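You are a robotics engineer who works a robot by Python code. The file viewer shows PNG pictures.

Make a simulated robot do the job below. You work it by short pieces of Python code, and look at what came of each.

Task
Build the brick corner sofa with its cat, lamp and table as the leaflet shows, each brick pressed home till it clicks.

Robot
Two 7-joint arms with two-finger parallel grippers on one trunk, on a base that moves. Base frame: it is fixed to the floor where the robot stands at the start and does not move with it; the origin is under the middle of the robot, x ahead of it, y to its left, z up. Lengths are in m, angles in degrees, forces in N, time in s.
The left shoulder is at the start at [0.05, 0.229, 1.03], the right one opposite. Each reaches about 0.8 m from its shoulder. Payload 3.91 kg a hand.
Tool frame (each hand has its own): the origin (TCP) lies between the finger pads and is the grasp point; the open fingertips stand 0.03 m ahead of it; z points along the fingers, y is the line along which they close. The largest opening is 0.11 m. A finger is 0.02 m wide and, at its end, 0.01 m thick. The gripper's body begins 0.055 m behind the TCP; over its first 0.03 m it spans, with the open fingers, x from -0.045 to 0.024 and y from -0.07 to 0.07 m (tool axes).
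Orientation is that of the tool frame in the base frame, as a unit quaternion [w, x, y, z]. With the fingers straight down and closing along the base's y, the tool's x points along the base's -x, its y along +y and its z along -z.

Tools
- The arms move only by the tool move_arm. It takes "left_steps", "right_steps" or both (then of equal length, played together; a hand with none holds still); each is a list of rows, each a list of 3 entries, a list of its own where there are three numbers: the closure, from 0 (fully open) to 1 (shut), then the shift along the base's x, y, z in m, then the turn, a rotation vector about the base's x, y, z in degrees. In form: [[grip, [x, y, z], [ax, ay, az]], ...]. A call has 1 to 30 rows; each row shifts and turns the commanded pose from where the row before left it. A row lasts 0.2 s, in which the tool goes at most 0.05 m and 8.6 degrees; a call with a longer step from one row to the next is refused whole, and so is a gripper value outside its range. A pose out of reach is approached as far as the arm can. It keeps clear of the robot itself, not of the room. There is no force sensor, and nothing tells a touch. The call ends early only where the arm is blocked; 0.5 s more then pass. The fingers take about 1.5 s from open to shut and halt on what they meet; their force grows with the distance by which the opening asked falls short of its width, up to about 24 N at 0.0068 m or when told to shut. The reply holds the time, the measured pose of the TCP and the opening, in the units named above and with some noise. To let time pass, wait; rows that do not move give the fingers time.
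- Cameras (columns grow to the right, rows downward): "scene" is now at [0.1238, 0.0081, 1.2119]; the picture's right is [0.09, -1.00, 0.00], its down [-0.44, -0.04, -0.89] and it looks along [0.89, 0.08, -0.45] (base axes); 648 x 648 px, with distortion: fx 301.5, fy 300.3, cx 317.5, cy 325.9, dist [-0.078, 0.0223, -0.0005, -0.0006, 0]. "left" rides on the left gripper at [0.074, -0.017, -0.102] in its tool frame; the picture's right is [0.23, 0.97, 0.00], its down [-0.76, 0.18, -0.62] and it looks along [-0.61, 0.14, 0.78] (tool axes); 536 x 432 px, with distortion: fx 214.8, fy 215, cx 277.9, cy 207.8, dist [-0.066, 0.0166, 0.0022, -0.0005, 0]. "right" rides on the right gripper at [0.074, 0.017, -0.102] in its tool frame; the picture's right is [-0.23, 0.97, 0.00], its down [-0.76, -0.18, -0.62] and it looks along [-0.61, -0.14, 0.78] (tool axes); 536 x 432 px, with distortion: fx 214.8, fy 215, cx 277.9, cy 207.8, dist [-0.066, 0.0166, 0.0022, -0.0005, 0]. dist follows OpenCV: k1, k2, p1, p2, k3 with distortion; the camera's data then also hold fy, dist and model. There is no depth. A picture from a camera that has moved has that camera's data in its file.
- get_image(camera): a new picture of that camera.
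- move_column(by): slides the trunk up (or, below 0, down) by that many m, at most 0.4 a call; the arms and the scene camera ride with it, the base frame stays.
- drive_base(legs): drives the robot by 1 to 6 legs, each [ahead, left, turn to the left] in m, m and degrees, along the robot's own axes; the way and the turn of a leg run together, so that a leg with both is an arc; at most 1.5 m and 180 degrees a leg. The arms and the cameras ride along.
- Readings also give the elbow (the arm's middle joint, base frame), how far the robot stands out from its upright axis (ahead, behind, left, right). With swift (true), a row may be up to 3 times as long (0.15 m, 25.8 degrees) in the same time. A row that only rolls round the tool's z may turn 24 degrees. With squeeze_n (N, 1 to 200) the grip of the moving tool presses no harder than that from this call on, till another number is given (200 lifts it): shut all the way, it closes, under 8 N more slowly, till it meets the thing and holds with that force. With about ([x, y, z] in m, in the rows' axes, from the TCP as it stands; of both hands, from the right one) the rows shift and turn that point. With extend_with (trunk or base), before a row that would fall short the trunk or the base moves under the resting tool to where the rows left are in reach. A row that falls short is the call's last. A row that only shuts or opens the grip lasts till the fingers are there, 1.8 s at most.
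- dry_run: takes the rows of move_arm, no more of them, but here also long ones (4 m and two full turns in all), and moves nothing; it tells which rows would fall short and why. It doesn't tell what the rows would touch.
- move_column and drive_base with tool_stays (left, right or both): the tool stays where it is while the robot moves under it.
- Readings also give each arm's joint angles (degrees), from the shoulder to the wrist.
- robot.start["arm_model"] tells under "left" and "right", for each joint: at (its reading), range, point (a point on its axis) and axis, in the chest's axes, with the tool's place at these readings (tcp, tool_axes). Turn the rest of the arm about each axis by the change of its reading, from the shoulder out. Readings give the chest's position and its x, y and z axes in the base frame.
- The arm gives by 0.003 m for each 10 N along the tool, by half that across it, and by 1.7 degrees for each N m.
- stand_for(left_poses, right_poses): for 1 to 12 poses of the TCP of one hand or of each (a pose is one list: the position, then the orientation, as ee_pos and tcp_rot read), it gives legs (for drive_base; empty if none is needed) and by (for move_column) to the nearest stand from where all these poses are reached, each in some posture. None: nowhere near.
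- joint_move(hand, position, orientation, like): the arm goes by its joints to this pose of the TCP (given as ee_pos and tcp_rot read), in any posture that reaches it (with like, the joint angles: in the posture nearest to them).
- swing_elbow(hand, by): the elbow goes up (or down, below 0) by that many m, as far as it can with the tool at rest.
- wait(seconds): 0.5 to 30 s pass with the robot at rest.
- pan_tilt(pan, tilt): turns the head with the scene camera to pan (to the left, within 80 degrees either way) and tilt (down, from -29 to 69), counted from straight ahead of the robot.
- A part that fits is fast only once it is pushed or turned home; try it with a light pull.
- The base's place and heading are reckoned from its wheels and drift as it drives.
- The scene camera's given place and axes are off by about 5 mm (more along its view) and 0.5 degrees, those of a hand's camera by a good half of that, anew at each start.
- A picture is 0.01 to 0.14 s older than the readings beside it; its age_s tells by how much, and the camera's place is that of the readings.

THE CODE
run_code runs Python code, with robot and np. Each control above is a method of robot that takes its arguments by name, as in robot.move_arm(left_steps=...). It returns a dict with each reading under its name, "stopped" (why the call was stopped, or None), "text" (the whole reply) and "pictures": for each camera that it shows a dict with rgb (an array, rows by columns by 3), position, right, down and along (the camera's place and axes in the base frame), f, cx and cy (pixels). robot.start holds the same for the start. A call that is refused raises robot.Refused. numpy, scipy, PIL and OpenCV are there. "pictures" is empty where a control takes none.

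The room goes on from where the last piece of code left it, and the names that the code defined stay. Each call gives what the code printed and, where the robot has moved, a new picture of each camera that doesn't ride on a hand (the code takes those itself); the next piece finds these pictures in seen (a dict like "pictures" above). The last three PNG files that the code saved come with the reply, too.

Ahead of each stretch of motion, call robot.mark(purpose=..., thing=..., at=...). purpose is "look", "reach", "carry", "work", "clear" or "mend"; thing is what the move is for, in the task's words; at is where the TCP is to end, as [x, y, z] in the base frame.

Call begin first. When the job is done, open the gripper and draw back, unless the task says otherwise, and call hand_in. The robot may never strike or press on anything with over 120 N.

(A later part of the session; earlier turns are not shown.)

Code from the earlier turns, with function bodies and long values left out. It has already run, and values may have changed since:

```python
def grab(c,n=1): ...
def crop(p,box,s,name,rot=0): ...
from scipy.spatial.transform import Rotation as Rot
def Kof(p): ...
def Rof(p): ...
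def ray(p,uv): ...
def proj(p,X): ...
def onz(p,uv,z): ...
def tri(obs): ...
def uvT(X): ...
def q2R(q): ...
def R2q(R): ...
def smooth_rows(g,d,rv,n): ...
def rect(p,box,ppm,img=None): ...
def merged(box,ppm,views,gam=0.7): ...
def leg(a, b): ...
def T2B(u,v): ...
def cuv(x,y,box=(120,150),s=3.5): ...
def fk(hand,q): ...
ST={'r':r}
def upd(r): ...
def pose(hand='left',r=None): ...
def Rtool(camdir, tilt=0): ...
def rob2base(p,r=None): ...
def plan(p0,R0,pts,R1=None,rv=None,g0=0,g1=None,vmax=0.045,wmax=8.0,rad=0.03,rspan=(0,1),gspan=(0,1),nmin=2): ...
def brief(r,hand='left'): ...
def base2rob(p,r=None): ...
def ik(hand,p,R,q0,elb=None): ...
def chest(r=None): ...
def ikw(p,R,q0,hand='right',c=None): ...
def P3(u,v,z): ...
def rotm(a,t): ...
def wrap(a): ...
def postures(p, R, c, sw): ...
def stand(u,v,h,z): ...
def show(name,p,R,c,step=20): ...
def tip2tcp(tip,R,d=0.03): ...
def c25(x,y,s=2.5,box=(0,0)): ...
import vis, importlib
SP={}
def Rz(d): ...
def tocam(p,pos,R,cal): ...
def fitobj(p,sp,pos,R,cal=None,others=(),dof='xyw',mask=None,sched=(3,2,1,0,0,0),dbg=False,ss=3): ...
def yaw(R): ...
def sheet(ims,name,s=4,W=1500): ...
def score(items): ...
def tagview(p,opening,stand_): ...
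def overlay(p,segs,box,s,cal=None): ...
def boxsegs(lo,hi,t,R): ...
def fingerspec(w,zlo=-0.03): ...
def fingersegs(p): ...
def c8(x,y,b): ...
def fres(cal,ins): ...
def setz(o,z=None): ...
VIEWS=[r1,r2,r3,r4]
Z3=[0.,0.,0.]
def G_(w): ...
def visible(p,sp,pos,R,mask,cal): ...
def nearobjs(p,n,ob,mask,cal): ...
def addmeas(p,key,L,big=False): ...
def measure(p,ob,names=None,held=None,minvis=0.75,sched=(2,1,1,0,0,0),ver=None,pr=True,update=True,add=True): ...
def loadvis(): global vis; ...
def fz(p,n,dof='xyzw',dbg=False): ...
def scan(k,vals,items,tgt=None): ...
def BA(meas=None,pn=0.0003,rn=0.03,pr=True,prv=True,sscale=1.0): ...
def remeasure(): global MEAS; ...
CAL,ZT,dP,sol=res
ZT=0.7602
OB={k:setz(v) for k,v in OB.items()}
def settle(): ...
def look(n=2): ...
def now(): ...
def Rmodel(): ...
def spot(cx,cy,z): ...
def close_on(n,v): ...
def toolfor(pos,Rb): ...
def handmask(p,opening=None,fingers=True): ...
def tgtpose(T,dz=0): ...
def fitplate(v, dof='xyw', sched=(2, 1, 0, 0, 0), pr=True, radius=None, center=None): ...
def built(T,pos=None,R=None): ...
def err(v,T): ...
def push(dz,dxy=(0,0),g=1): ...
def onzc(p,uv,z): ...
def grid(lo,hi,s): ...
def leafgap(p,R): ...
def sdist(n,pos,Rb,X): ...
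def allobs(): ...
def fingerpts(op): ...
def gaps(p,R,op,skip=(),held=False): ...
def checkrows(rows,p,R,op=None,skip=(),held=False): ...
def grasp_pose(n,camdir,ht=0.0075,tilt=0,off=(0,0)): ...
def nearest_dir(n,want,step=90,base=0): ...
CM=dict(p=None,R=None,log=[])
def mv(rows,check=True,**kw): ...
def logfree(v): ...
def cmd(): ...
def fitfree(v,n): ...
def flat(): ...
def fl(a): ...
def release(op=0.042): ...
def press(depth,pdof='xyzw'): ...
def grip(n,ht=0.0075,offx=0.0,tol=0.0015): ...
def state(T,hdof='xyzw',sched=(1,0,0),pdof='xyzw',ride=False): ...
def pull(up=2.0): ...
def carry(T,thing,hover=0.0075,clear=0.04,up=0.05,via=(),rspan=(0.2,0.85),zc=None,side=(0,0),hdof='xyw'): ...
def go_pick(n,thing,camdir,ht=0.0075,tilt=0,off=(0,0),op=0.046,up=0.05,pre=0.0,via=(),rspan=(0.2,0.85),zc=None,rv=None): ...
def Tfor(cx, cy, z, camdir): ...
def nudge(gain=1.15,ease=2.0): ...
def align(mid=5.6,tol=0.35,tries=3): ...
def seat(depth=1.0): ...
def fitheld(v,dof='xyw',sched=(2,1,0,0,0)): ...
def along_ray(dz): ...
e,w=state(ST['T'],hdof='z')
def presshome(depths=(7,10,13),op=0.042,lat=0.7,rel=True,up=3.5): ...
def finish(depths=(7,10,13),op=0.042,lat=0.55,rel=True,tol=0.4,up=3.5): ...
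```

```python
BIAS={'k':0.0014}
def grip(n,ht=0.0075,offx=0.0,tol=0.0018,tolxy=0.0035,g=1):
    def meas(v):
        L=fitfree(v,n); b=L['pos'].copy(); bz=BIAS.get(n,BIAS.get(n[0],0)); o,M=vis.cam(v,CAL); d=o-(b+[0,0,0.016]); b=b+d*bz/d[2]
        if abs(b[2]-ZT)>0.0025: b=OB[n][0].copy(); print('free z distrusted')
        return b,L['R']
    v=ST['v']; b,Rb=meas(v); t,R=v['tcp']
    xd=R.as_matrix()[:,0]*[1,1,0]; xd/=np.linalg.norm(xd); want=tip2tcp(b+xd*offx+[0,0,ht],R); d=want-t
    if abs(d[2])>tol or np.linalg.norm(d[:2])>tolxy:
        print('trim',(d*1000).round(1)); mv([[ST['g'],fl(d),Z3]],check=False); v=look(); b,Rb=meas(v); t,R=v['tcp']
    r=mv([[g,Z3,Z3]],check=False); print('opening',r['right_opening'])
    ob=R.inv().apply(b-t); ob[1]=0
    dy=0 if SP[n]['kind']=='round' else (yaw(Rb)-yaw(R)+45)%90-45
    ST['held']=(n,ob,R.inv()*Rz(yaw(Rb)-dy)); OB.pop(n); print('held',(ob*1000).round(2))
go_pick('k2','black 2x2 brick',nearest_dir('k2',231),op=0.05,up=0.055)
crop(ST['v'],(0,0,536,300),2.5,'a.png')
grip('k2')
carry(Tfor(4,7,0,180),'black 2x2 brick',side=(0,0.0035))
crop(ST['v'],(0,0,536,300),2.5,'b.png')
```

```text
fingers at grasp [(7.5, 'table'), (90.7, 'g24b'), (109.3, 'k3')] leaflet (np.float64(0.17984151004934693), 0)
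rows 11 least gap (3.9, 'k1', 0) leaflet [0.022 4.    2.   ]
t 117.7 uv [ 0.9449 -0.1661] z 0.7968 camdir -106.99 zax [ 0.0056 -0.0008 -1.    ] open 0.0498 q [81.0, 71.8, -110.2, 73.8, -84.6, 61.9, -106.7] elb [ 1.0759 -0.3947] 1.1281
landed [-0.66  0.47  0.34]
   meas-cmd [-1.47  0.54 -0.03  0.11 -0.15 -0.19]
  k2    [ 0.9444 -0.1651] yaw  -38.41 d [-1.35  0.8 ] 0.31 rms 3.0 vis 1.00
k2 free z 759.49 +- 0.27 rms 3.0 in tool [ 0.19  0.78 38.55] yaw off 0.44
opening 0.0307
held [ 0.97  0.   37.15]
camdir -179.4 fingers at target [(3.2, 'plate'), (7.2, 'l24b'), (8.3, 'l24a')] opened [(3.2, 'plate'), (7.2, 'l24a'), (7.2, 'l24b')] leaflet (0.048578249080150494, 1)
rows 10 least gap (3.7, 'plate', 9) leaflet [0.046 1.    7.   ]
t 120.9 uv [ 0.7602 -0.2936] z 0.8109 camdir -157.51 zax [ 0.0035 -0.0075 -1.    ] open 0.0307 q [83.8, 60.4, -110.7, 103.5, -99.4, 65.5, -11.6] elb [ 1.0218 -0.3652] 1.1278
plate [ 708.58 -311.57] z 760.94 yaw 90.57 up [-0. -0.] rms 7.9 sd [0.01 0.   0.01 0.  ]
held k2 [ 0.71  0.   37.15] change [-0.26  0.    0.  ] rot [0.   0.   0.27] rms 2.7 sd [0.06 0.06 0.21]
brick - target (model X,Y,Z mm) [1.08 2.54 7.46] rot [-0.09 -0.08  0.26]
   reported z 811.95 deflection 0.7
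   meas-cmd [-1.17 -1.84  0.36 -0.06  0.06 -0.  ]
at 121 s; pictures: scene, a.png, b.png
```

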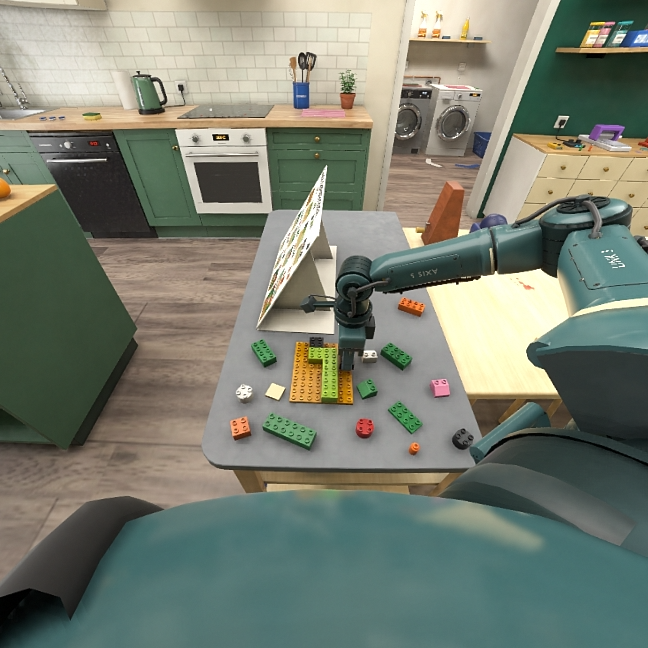

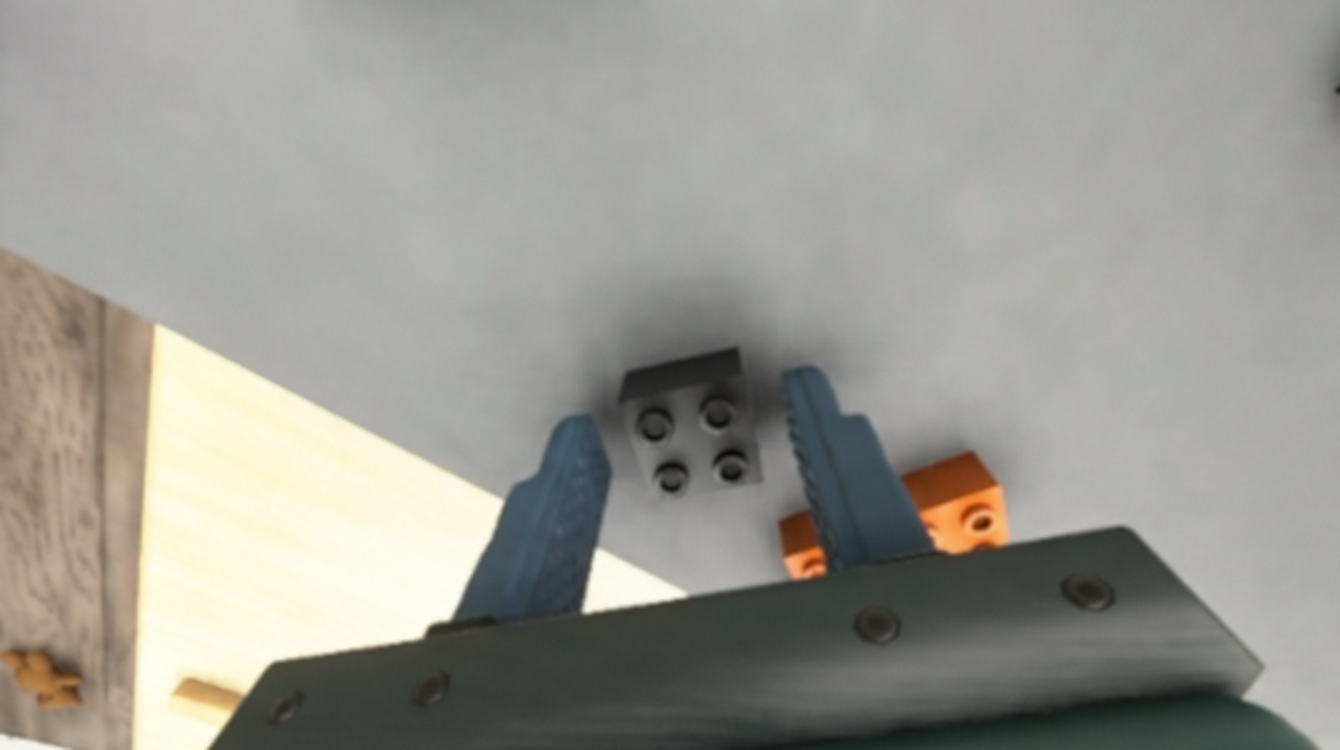

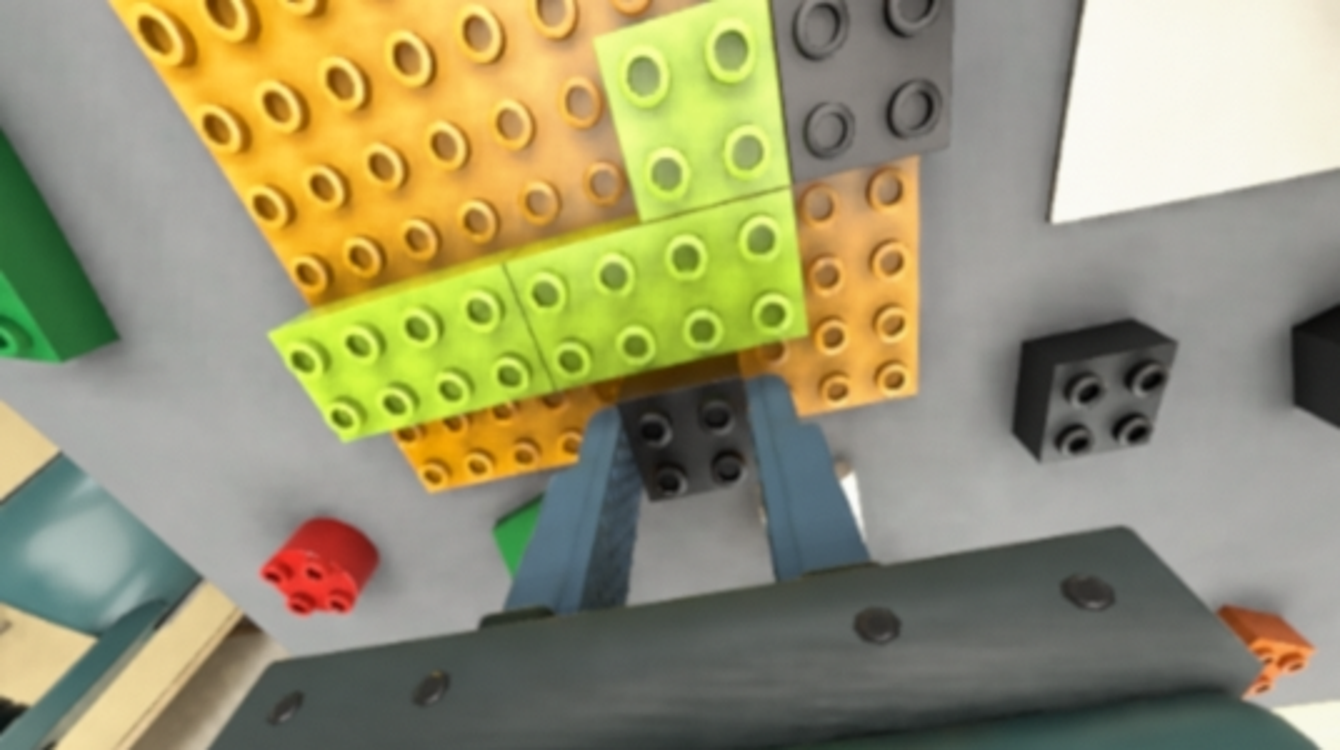

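```python
measure(ST['v'],OB,names=['k4','rr'],sched=(3,2,1,0,0,0))
ok=finish()
crop(ST['v'],(0,0,536,300),2.5,'b.png')
```

```text
k4    [ 0.7794 -0.1827] yaw    1.55 d [-0.16 -0.96] 0.31 rms 3.2 vis 1.00
  rr    [ 0.7934 -0.446 ] yaw   -7.03 d [ 0.88 -2.08] -0.56 rms 4.8 vis 1.00
plate [ 707.85 -310.19] z 761.9 yaw 90.58 up [ 0. -0.] rms 11.8 sd [0.01 0.01 0.02 0.01]
held k2 [ 0.71  0.   37.27] change [-0.    0.    0.12] rot [0. 0. 0.] rms 2.7 sd [0.1]
brick - target (model X,Y,Z mm) [-1.27  0.81  4.57] rot [-0.17 -0.04  0.18]
   reported z 810.14 deflection 0.67
plate [ 708.05 -309.42] z 761.95 yaw 90.45 up [ 0. -0.] rms 7.4 sd [0.01 0.01 0.01 0.  ]
held k2 [ 0.71  0.   36.87] change [ 0.  -0.  -0.4] rot [ 0.  0. -0.] rms 2.5 sd [0.07]
brick - target (model X,Y,Z mm) [ 1.38 -0.87  6.77] rot [-0.27  0.03 -0.26]
   reported z 811.99 deflection 1.5
NO ALIGN
at 122 s; pictures: scene, b.png
```

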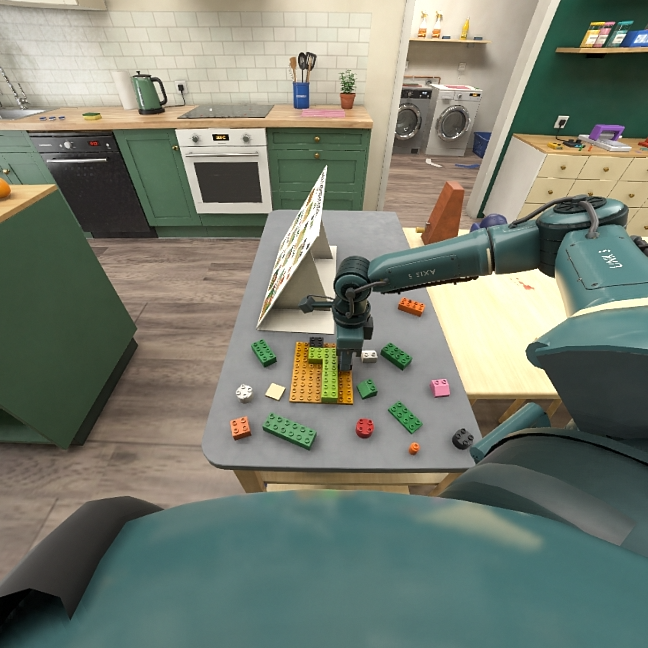

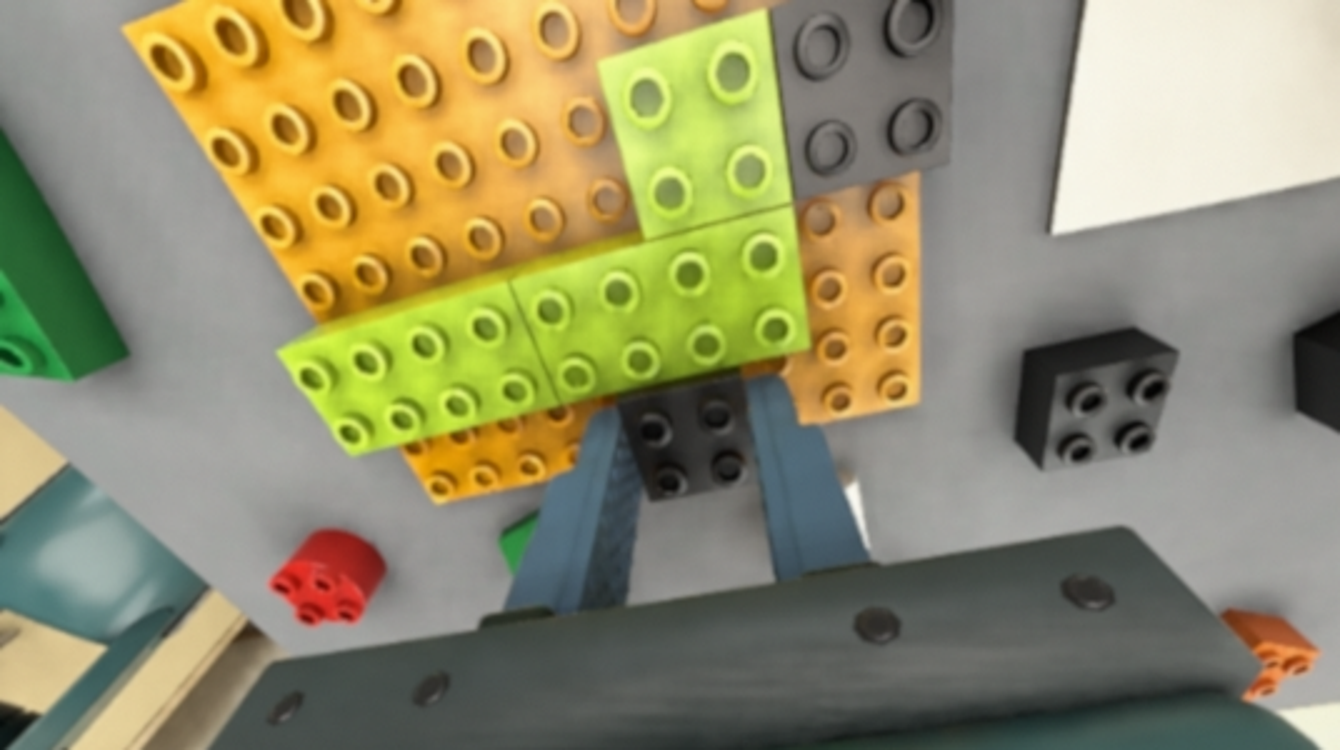

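```python
keep=OB['plate']; vv=VIEWS[-2]
for s in ((2,1,1,0,0,0),(0,0,0)):
    L=fitplate(vv,'xyzw',sched=s); OB['plate']=(L['pos'],L['R']); err(vv,ST['T'])
OB['plate']=keep
for vv in VIEWS[-3:]: print(vv['age_s'],(vv['tcp'][0]*1000).round(2))
_=fitheld(ST['v'],'xyzw',sched=(1,0,0,0,0)); _=fitheld(VIEWS[-3],'xyzw',sched=(1,0,0,0,0))
sheet([L['img'],ST['ims'][1]],'a.png',1.3)
```

```text
plate [ 708.33 -309.75] z 760.13 yaw 90.53 up [0. 0.] rms 8.0 sd [0.01 0.01 0.01 0.  ]
brick - target (model X,Y,Z mm) [-0.89  0.31  6.74] rot [-0.17 -0.04  0.24]
plate [ 708.33 -309.76] z 760.13 yaw 90.53 up [0. 0.] rms 7.9 sd [0.01 0.01 0.01 0.  ]
brick - target (model X,Y,Z mm) [-0.9   0.31  6.74] rot [-0.17 -0.04  0.24]
0.03 [815.21  10.15 811.95]
0.028 [811.57  12.67 810.14]
0.026 [811.08  10.26 811.99]
held k2 [ 0.28 -0.04 37.87] change [-0.43 -0.04  1.  ] rot [-0.   0.  -0.5] rms 2.4 sd [0.16 0.06 0.29 0.12]
held k2 [-0.34 -0.16 38.87] change [-1.05 -0.16  2.  ] rot [ 0.   -0.   -0.26] rms 2.7 sd [0.25 0.07 0.41 0.22]
at 122 s; pictures: a.png
```

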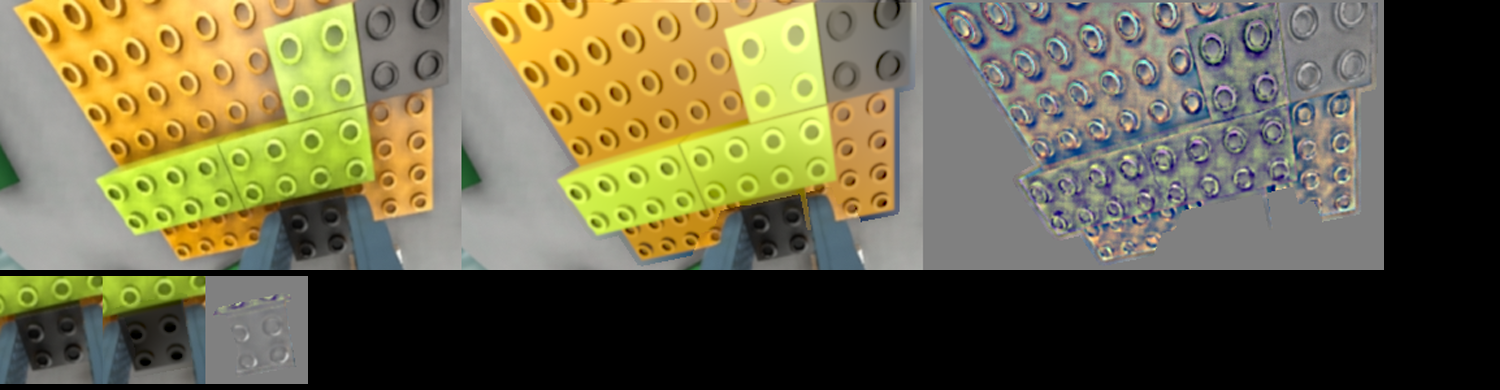

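```python
def state(T,hdof=None,sched=(2,1,1,0,0),pdof='xyzw',ride=False):
    prev=ST.get('v'); v=look(); inits=[OB['plate']]
    if ride:
        (t0,R0),(t1,R1)=prev['tcp'],v['tcp']; dR=R1*R0.inv(); inits.append((t1+dR.apply(OB['plate'][0]-t0),dR*OB['plate'][1]))
    best=None
    for j,ini in enumerate(inits):
        OB['plate']=ini
        for k in range(6):
            old=OB['plate'][0]; L=fitplate(v,pdof,sched=sched if k==0 else ((0,0) if k<3 else (2,1,0)),pr=False); OB['plate']=(L['pos'],L['R'])
            if k and np.linalg.norm(L['pos']-old)<0.00004: break
        if best is None or L['rms']<best['rms']: best=L
    L=best; OB['plate']=(L['pos'],L['R'])
    print('plate',(uvT(L['pos'])*1000).round(2),'z',round(L['pos'][2]*1000,2),'yaw',round(yaw(L['R'])-22,2),'up',L['R'].as_matrix()[:2,2].round(4),'rms',round(L['rms'],1),'sd',L['sd'].round(2))
    ST['ims']=[L['img']]
    if hdof:
        h,Lh=fitheld(v,hdof,sched=(1,0,0,0,0)); ST['ims'].append(Lh['img'])
        if hdof!='z' or abs(h[1][2]-ST['held'][1][2])>0.0006: ST['held']=h
    e,w=err(v,T); ST['v']=v
    print('   reported z',round(v['tcp'][0][2]*1000,2),'deflection',round((v['tcp'][0][2]-cmd()[0][2])*1000,2)); ST['e']=(e,w); return e,w
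AL=[]
def align(mid=5.8,tol=0.4,tries=3):
    for i in range(tries):
        e,w=ST['e']
        if np.hypot(e[0],e[1])<tol and abs(w[2])<0.6 and e[2]<9: return True
        Rm=Rmodel(); n,ob,Ro=ST['held']; R=ST['v']['tcp'][1]
        wv=Rm.apply(-w*([0.5,0.5,1] if np.abs(w).max()>0.45 else [0,0,0])); piv=R.apply(ob); comp=piv-Rot.from_rotvec(np.radians(wv)).apply(piv)
        c=-e[:2]; c=c-np.sign(c)*np.minimum(np.abs(c)*0.4,[0.5,0.15]); dz=mid-e[2] if abs(mid-e[2])>1.0 else 0
        d=Rm.apply([c[0],c[1],dz])/1000+comp
        mv([[1,fl(d*0.6),fl(wv*0.6)],[1,fl(d*0.4),fl(wv*0.4)]],check=False); e2,_=state(ST['T']); AL.append((c,dz,e2-e)); print('   cmd',c.round(2),round(dz,2),'got',(e2-e).round(2))
    e,w=ST['e']; return np.hypot(e[0],e[1])<tol+0.1
def seat(depth=1.0):
    e,w=ST['e']; ST['zfree']=CM['p'][2]-e[2]/1000
    mv([[1,[0,0,float(depth-e[2])/1000],Z3]],check=False); return state(ST['T'])
def finish(depths=(7,10,13),op=0.042,lat=0.6,rel=True,tol=0.4,up=3.5):
    robot.mark(purpose='work',thing=ST['thing'],at=fl(tgtpose(ST['T'])[0]))
    if not align(tol=tol): print('NO ALIGN'); return False
    e,w=seat()
    if np.hypot(e[0],e[1])>lat or abs(w[2])>1.2: print('NOT ALIGNED'); return False
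    return presshome(depths,op,rel=rel,up=up)
n,ob,Ro=ST['held']; ST['held']=(n,np.array([0.0003,-0.00004,0.0379]),Rot.from_euler('z',0.25,degrees=True)*Ro); ST['e']=err(ST['v'],ST['T'])
ok=finish()
crop(ST['v'],(0,0,536,300),2.5,'b.png')
```

```text
brick - target (model X,Y,Z mm) [ 1.42 -0.47  5.74] rot [-0.27  0.03 -0.51]
plate [ 707.5  -310.23] z 760.24 yaw 90.52 up [ 0. -0.] rms 7.5 sd [0.01 0.01 0.01 0.  ]
brick - target (model X,Y,Z mm) [-0.21  0.04  5.49] rot [ 0.3  -0.02  0.01]
   reported z 810.03 deflection -0.46
   cmd [-0.92  0.32] 0 got [-1.63  0.51 -0.25]
plate [ 708.49 -310.04] z 758.76 yaw 90.54 up [ 0. -0.] rms 8.0 sd [0.01 0.   0.01 0.  ]
brick - target (model X,Y,Z mm) [ 0.1  -0.4   3.34] rot [0.2  0.01 0.02]
   reported z 806.4 deflection 0.4
plate [ 708.46 -308.39] z 760.17 yaw 90.57 up [ 0. -0.] rms 7.9 sd [0.   0.   0.01 0.  ]
held k2 [ 0.3  -0.04 38.1 ] change [0.  0.  0.2] rot [0. 0. 0.] rms 2.7 sd [0.07]
brick - target (model X,Y,Z mm) [ 0.08 -0.41  0.29] rot [0.11 0.07 0.06]
   reported z 804.76 deflection 6.76
plate [ 710.22 -309.37] z 763.99 yaw 90.49 up [-0.0064 -0.0022] rms 7.3 sd [0.01 0.   0.01 0.01 0.01 0.  ]
held k2 [ 0.3  -0.04 38.35] change [0.   0.   0.45] rot [0. 0. 0.] rms 2.6 sd [0.06]
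brick - target (model X,Y,Z mm) [ 0.06 -0.42  0.11] rot [-0.09  0.05  0.08]
   reported z 808.72 deflection 0.21
hand rose 3.96
HOLDS
plate [ 710.12 -309.45] z 760.05 yaw 90.42 up [ 0. -0.] rms 7.2 sd [0.01 0.01 0.01 0.  ]
at 125 s; pictures: scene, b.png
```

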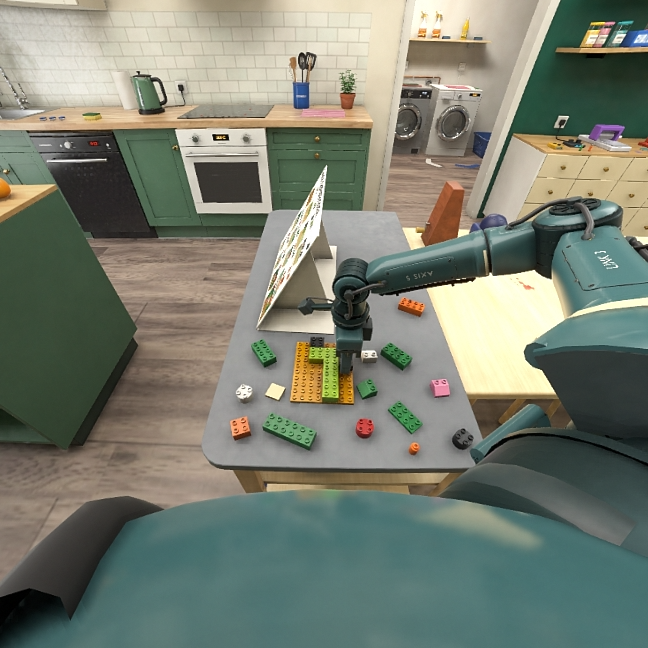

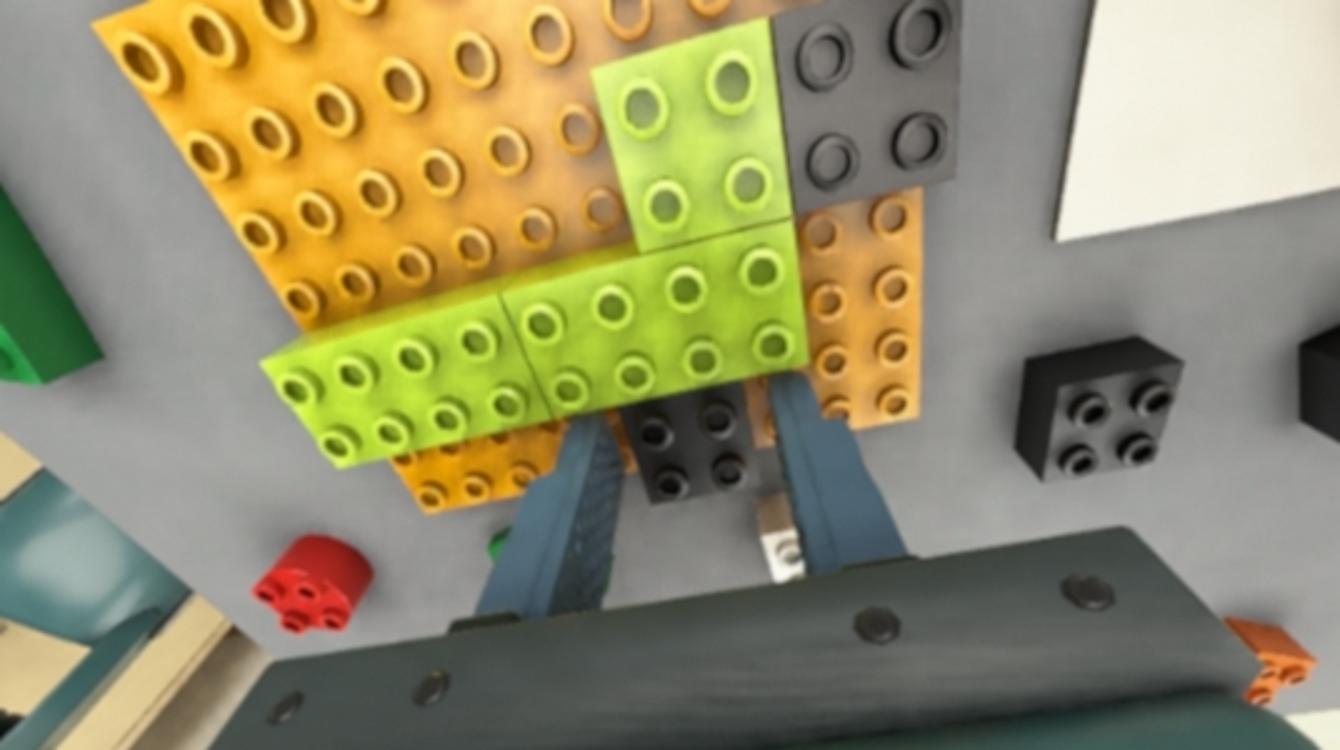

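```python
BIAS['k']=0.0004
sc=grab('scene',1); X=onz(sc,(411.5,304.5),ZT+0.02); print(uvT(X)); OB['o24']=(P3(0.939,-0.086,ZT),Rz(22-20))
go_pick('k3','black 2x2 brick',nearest_dir('k3',114),op=0.048,via=[P3(0.80,-0.2,0.855)],rspan=(0.2,0.7))
crop(ST['v'],(0,0,536,300),2.5,'a.png')
grip('k3')
carry(Tfor(8,7,0,180),'black 2x2 brick',side=(0,0.003),rspan=(0.4,0.9))
crop(ST['v'],(0,0,536,300),2.5,'b.png')
```

```text
[ 0.9298 -0.0832]
fingers at grasp [(7.5, 'table'), (46.3, 'k4'), (76.9, 'o24')] leaflet (np.float64(0.01934282627033598), 0)
rows 17 least gap (4.4, 'k2', 0) leaflet [-0.002  1.     5.   ]
Traceback (most recent call last):
  File "code71", line 4, in <module>
    go_pick('k3','black 2x2 brick',nearest_dir('k3',114),op=0.048,via=[P3(0.80,-0.2,0.855)],rspan=(0.2,0.7))
    ~~~~~~~^^^^^^^^^^^^^^^^^^^^^^^^^^^^^^^^^^^^^^^^^^^^^^^^^^^^^^^^^^^^^^^^^^^^^^^^^^^^^^^^^^^^^^^^^^^^^^^^^
  File "code57", line 42, in go_pick
    checkrows(rows,p,R); robot.mark(purpose='reach',thing=thing,at=fl(tg))
    ~~~~~~~~~^^^^^^^^^^
  File "code52", line 39, in checkrows
    if min(worst)[0]<1.0 or min(lg)[0]<0.008: raise RuntimeError('too close: %s'%worst)
                                              ^^^^^^^^^^^^^^^^^^^^^^^^^^^^^^^^^^^^^^^^^
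RuntimeError: too close: [(4.4, 'k2', 0), (4.4, 'k2', 0), (4.6, 'k2', 1), (8.7, 'k2', 1), (16.2, 'k2', 2), (24.7, 'k2', 2), (29.2, 'k2', 3), (34.5, 'k2', 3), (34.9, 'k2', 4), (35.2, 'k2', 4), (35.3, 'k2', 5), (35.9, 'k2', 5), (38.7, 'k2', 6), (41.7, 'k4', 6), (41.8, 'k4', 7), (42.8, 'k4', 7), (43.1, 'k4', 8), (41.5, 'k4', 8), (41.3, 'k4', 9), (41.1, 'k4', 9), (40.9, 'k4', 10), (40.6, 'k4', 10), (41.4, 'k4', 11), (41.5, 'k3', 11), (39.4, 'k3', 12), (38.6, 'k3', 12), (32.0, 'k3', 13), (25.9, 'k3', 13), (17.7, 'k3', 14), (11.4, 'k3', 14), (8.3, 'k3', 15), (8.2, 'k3', 15), (8.2, 'k3', 16), (7.5, 'table', 16)]
at 125 s; pictures: none, as the robot has not moved
```

```python
go_pick('k3','black 2x2 brick',nearest_dir('k3',114),op=0.048,via=[P3(0.83,-0.25,0.855),P3(0.83,-0.13,0.855)],rspan=(0.15,0.7))
crop(ST['v'],(0,0,536,300),2.5,'a.png')
grip('k3')
carry(Tfor(8,7,0,180),'black 2x2 brick',side=(0,0.003),rspan=(0.35,0.9),via=[P3(0.815,-0.17,0.85),P3(0.80,-0.29,0.85)])
crop(ST['v'],(0,0,536,300),2.5,'b.png')
```

```text
fingers at grasp [(7.5, 'table'), (46.3, 'k4'), (76.9, 'o24')] leaflet (np.float64(0.01934282627033598), 0)
rows 16 least gap (4.4, 'k2', 0) leaflet [ 0.019  0.    15.   ]
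t 129.0 uv [ 0.7819 -0.0951] z 0.7976 camdir 136.42 zax [ 0.0004 -0.0045 -1.    ] open 0.0475 q [76.9, 39.4, -103.0, 39.0, -79.4, 69.0, 7.5] elb [ 0.9158 -0.343 ] 1.0931
landed [-1.16 -0.01  0.23]
   meas-cmd [-2.09 -0.11 -0.02 -0.09 -0.2  -0.02]
  k3    [ 0.7874 -0.0964] yaw   28.55 d [ 3.4  -0.39] 4.04 rms 2.1 vis 1.00
k3 free z 760.4 +- 0.3 rms 1.9 in tool [-2.86  3.54 37.55] yaw off -0.47
trim [4.4 0.8 0.4]
k3 free z 758.21 +- 0.36 rms 1.8 in tool [-0.84 -2.69 38.87] yaw off -0.93
opening 0.0307
held [-0.61  0.   38.47]
camdir -179.6 fingers at target [(4.6, 'plate'), (5.6, 'l24a'), (6.9, 'l24b')] opened [(4.6, 'plate'), (5.6, 'l24a'), (5.6, 'l24b')] leaflet (0.10883541851201314, 1)
rows 15 least gap (2.7, 'table', 0) leaflet [0.024 0.    0.   ]
t 133.7 uv [ 0.7597 -0.357 ] z 0.8121 camdir -157.85 zax [ 0.0039  0.0008 -1.    ] open 0.0307 q [84.5, 62.1, -113.9, 116.4, -106.1, 65.9, 1.4] elb [ 1.0326 -0.3682] 1.1316
plate [ 710.27 -308.72] z 760.23 yaw 90.42 up [ 0. -0.] rms 8.6 sd [0.01 0.01 0.01 0.01]
held k3 [-0.06  0.02 38.47] change [ 0.55  0.02 -0.  ] rot [ 0.    0.   -0.19] rms 2.3 sd [0.06 0.05 0.17]
brick - target (model X,Y,Z mm) [-0.54  1.62  7.3 ] rot [ 0.08 -0.04 -0.34]
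   reported z 812.4 deflection -0.17
   meas-cmd [-2.19  0.8  -0.4  -0.01 -0.08 -0.13]
at 134 s; pictures: scene, a.png, b.png
```

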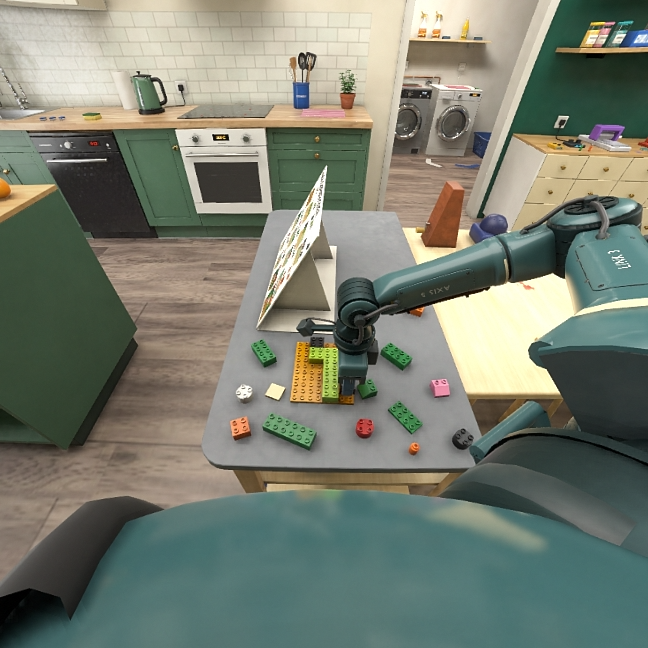

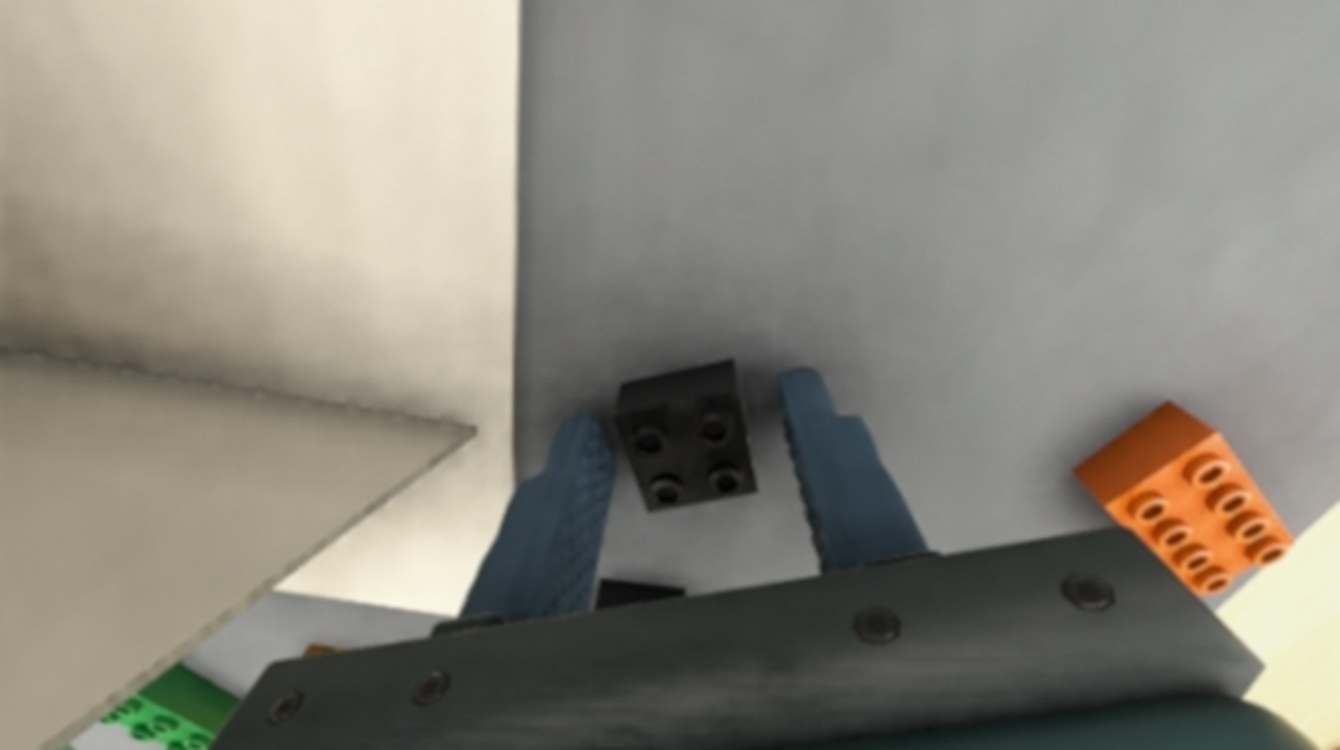

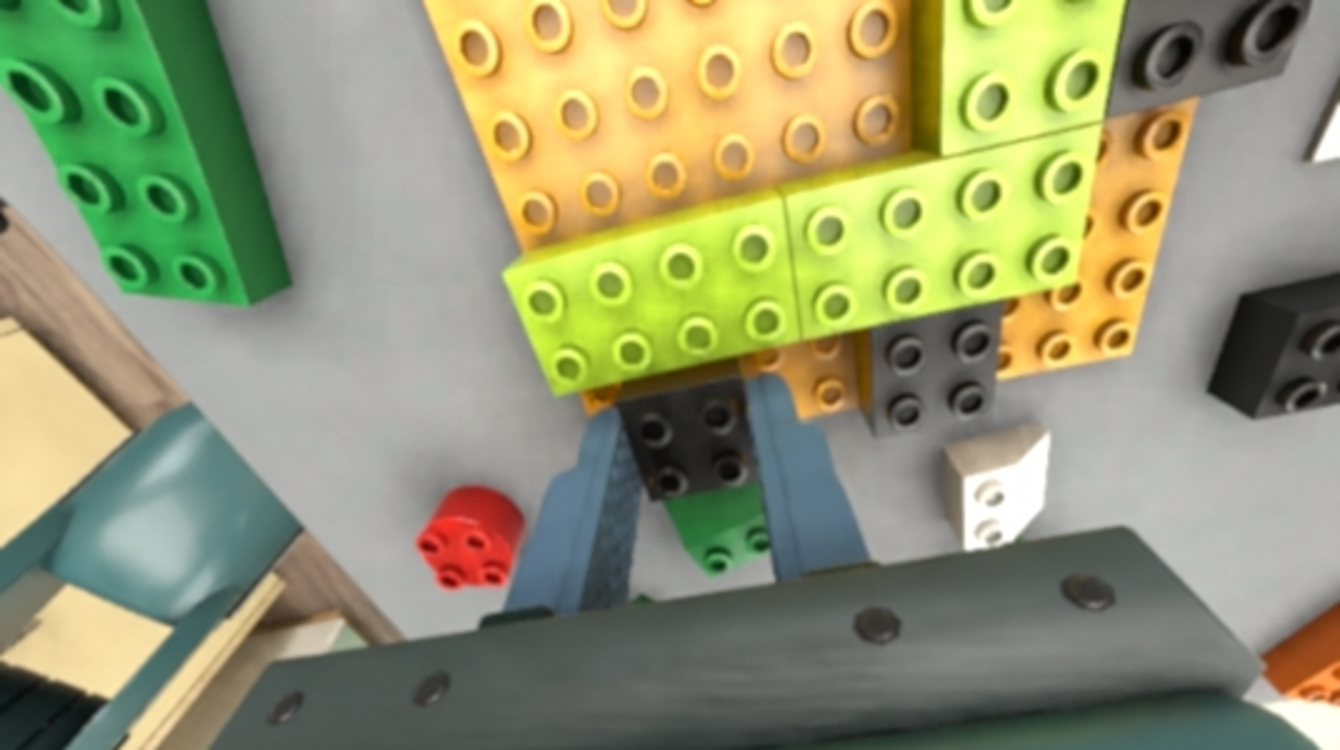

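```python
vv=VIEWS[-3]; o0=(P3(0.783,-0.097,ZT),Rz(22+24.5)); ims=[]
for s in ((0,0,0,0),(1,0,0,0,0),(2,1,0,0,0),(3,2,1,1,0,0,0)):
    L=fitobj(vv,SP['k3'],*o0,cal=CAL,mask=handmask(vv),sched=s,dbg=True); print(s,uvT(L['pos']),yaw(L['R'])-22,L['rms']); ims.append(L['img'])
sheet(ims,'a.png',2.5)
measure(vv,OB,names=['o24'],sched=(4,3,2,1,0,0,0),minvis=0.5)
ok=finish()
crop(ST['v'],(0,0,536,300),2.5,'b.png')
```

```text
(0, 0, 0, 0) [ 0.7837 -0.0997] 18.988231539566947 1.668659075477663
(1, 0, 0, 0, 0) [ 0.7844 -0.1006] 22.00393181630563 2.2468784321852495
(2, 1, 0, 0, 0) [ 0.7829 -0.0995] 22.754652050714398 1.439963495613372
(3, 2, 1, 1, 0, 0, 0) [ 0.7843 -0.0993] 20.98845104598915 1.6610527142464648
  o24   [ 0.9408 -0.0886] yaw  -20.06 d [ 1.83 -2.57] -0.06 rms 13.2 vis 0.96
plate [ 711.  -310.1] z 761.74 yaw 90.27 up [-0. -0.] rms 7.2 sd [0.   0.01 0.01 0.01]
brick - target (model X,Y,Z mm) [-0.77  0.51  5.77] rot [ 0.07 -0.04 -0.39]
   reported z 812.39 deflection 1.33
   cmd [ 0.32 -1.47] -1.5 got [-0.24 -1.11 -1.53]
plate [ 711.05 -310.16] z 761.73 yaw 90.28 up [-0. -0.] rms 8.3 sd [0.   0.01 0.01 0.01]
brick - target (model X,Y,Z mm) [-0.73  0.46  5.75] rot [ 0.05 -0.03 -0.38]
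   reported z 812.35 deflection 1.3
   cmd [ 0.46 -0.36] 0 got [ 0.05 -0.05 -0.02]
plate [ 709.19 -308.98] z 761.33 yaw 90.43 up [-0. -0.] rms 7.7 sd [0.   0.01 0.01 0.01]
brick - target (model X,Y,Z mm) [ 0.2  -0.25  5.77] rot [-0.01 -0.   -0.36]
   reported z 811.97 deflection 0.91
   cmd [ 0.44 -0.31] 0 got [ 0.93 -0.72  0.02]
plate [ 708.65 -308.98] z 760.18 yaw 90.14 up [-0. -0.] rms 7.9 sd [0.   0.01 0.01 0.01]
brick - target (model X,Y,Z mm) [-0.01  0.07  2.79] rot [ 0.04 -0.05 -0.18]
   reported z 807.85 deflection 1.55
plate [ 709.73 -309.69] z 760.75 yaw 90.17 up [-0. -0.] rms 8.2 sd [0.   0.01 0.01 0.01]
held k3 [-0.06  0.02 38.41] change [-0.    0.   -0.07] rot [0. 0. 0.] rms 2.4 sd [0.09]
brick - target (model X,Y,Z mm) [-0.03  0.07 -0.36] rot [ 0.07  0.05 -0.17]
   reported z 805.26 deflection 6.96
plate [ 709.79 -309.91] z 762.78 yaw 90.11 up [-0.0039  0.0012] rms 7.6 sd [0.01 0.01 0.01 0.01 0.02 0.01]
held k3 [-0.06  0.02 38.43] change [-0.   -0.   -0.04] rot [0. 0. 0.] rms 2.3 sd [0.09]
brick - target (model X,Y,Z mm) [-0.02  0.06 -0.35] rot [ 0.02  0.02 -0.17]
   reported z 807.58 deflection -1.21
hand rose 2.32
HOLDS
plate [ 710.82 -310.06] z 760.07 yaw 90.07 up [-0.  0.] rms 8.1 sd [0.   0.01 0.01 0.01]
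at 138 s; pictures: scene, a.png, b.png
```

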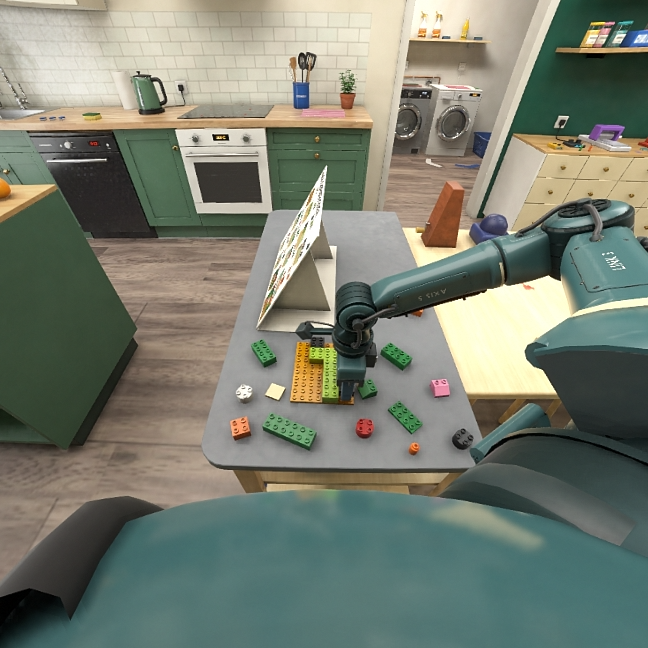

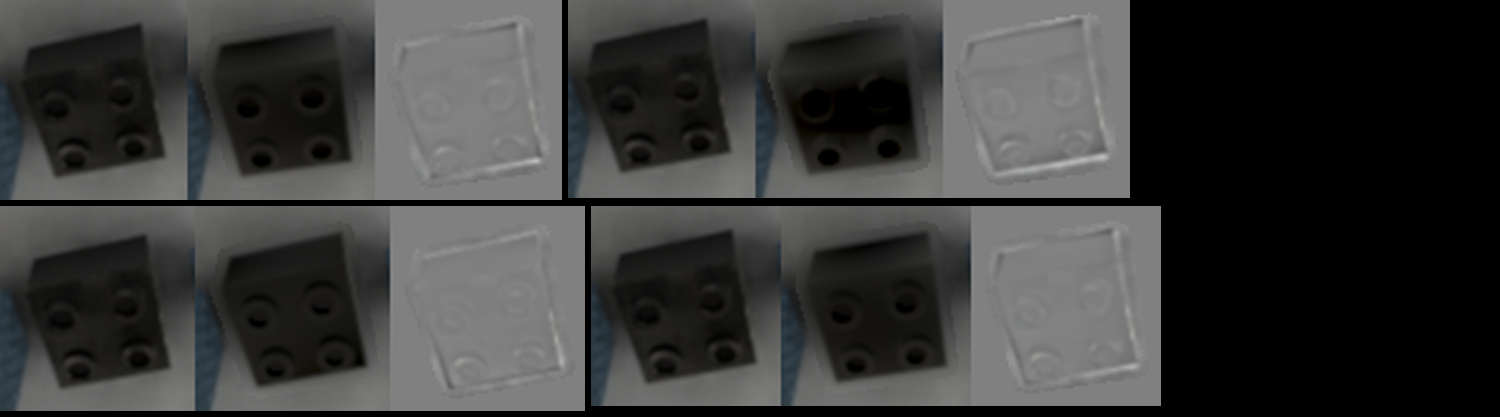

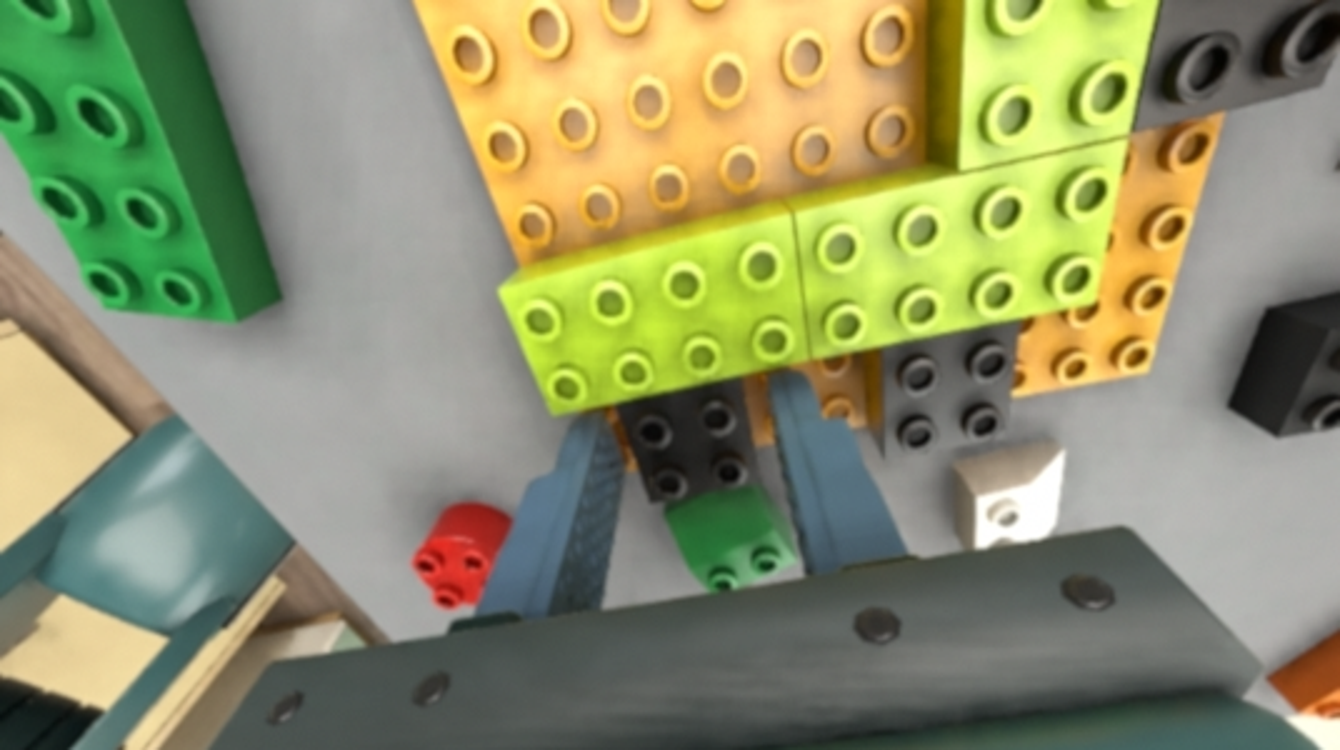

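```python
src=open('vis.py').read()
src=src.replace("ex+=[(bg*S)[use],(bg*gx)[use]*5,(bg*gy)[use]*5]","ex+=[(bg*S)[use]*G.get('shadow',0.03)]")
open('vis.py','w').write(src); loadvis()
def fitobj(p,sp,pos,R,cal=None,others=(),dof='xyw',mask=None,sched=(3,2,1,0,0,0),dbg=False,ss=3):
    o,M=vis.cam(p,cal); pos=np.array(pos,float)
    B=np.array([{'x':np.r_[M[:,0],0,0,0],'y':np.r_[M[:,1],0,0,0],'z':np.r_[M[:,2],0,0,0],'a':np.r_[0,0,0,M[:,0]],'b':np.r_[0,0,0,M[:,1]],'w':np.r_[0,0,0,M[:,2]]}[c] for c in dof]).T
    oth=[(s,*tocam(p,a,b,cal)) for s,a,b in others]
    lam=np.diag([1/0.01**2 if c in 'xyz' else 1/0.3**2 for c in dof]); sched=list(sched); it=0; last=None; gain=0.85
    while True:
        e=sched[it] if it<len(sched) else 0
        Rc,tc=tocam(p,pos,R,cal); roi=vis.roi_of(p,sp,Rc,tc,9+2*e)
        if roi[2]-roi[0]<8 or roi[3]-roi[1]<8: return None
        L=vis.linearise(p,[(sp,Rc,tc)]+oth,[0],roi,ss=ss,mask=mask,band=4+2*e,extra=e,dbg=dbg and it>=len(sched)-1)
        if L is None: return None
        Hh=B.T@L['H']@B+lam; x=np.linalg.solve(Hh,B.T@L['g'])
        if last is not None and x@Hh@last<0: gain=max(0.3,gain*0.7)
        last=x; d=B@x*gain; sz=max(np.linalg.norm(d[:3]),np.linalg.norm(d[3:])*0.02); lim=0.0007*(1+e)
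        if sz>lim: d*=lim/sz
        pos=pos+M.T@d[:3]; R=Rot.from_rotvec(M.T@d[3:])*R; it+=1
        if it>=len(sched) and (sz<0.00004 or it>len(sched)+8): break
    L.update(pos=pos,R=R,Rc=Rc,tc=tc,sd=np.sqrt(np.diag(np.linalg.inv(Hh))),step=d); return L
for s in ((1,0,0),(3,2,1,1,0,0,0)):
    for dof in('xyw','xyzw'):
        L=fitobj(vv,SP['k3'],*o0,cal=CAL,mask=handmask(vv),sched=s,dof=dof,dbg=True); print(s,dof,uvT(L['pos']),L['pos'][2].round(4),round(yaw(L['R'])-22,2),round(L['rms'],2))
L=fitobj(vv,SP['o24'],P3(0.937,-0.085,ZT),Rz(22-20),cal=CAL,mask=handmask(vv),sched=(4,4,3,3,2,1,0,0),dbg=True); print(uvT(L['pos']),yaw(L['R'])-22,L['rms']); OB['o24']=(L['pos'],L['R']); sheet([L['img']],'c.png',3)
finish.__defaults__=((7,10,13),0.042,0.6,True,0.48,3.5)
go_pick('k4','black 2x2 brick',nearest_dir('k4',271),op=0.048,rspan=(0.12,0.75))
crop(ST['v'],(0,0,536,300),2.5,'a.png')
```

```text
(1, 0, 0) xyw [ 0.7824 -0.0955] 0.7602 25.85 2.16
(1, 0, 0) xyzw [ 0.7825 -0.0967] 0.758 25.83 2.07
(3, 2, 1, 1, 0, 0, 0) xyw [ 0.7828 -0.099 ] 0.7602 24.4 1.13
(3, 2, 1, 1, 0, 0, 0) xyzw [ 0.7829 -0.0993] 0.7598 24.41 1.1
[ 0.94   -0.0898] -22.44802863778191 9.889213512741497
fingers at grasp [(7.5, 'table'), (36.6, 'plate'), (44.4, 'k1')] leaflet (0.035338834217949255, 4)
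rows 19 least gap (5.0, 'k3', 0) leaflet [ 0.023  4.    13.   ]
t 142.0 uv [ 0.7781 -0.1815] z 0.7962 camdir -66.74 zax [ 0.0011  0.0017 -1.    ] open 0.0474 q [81.9, 53.2, -110.0, 74.8, -87.9, 63.2, -126.1] elb [ 0.9872 -0.355 ] 1.1211
landed [-1.64  0.26 -0.41]
   meas-cmd [-2.78  0.25 -0.66  0.01  0.12 -0.16]
  k4    [ 0.7785 -0.1856] yaw    3.35 d [-0.93 -2.91] 1.81 rms 3.1 vis 1.00
at 142 s; pictures: scene, c.png, a.png
```

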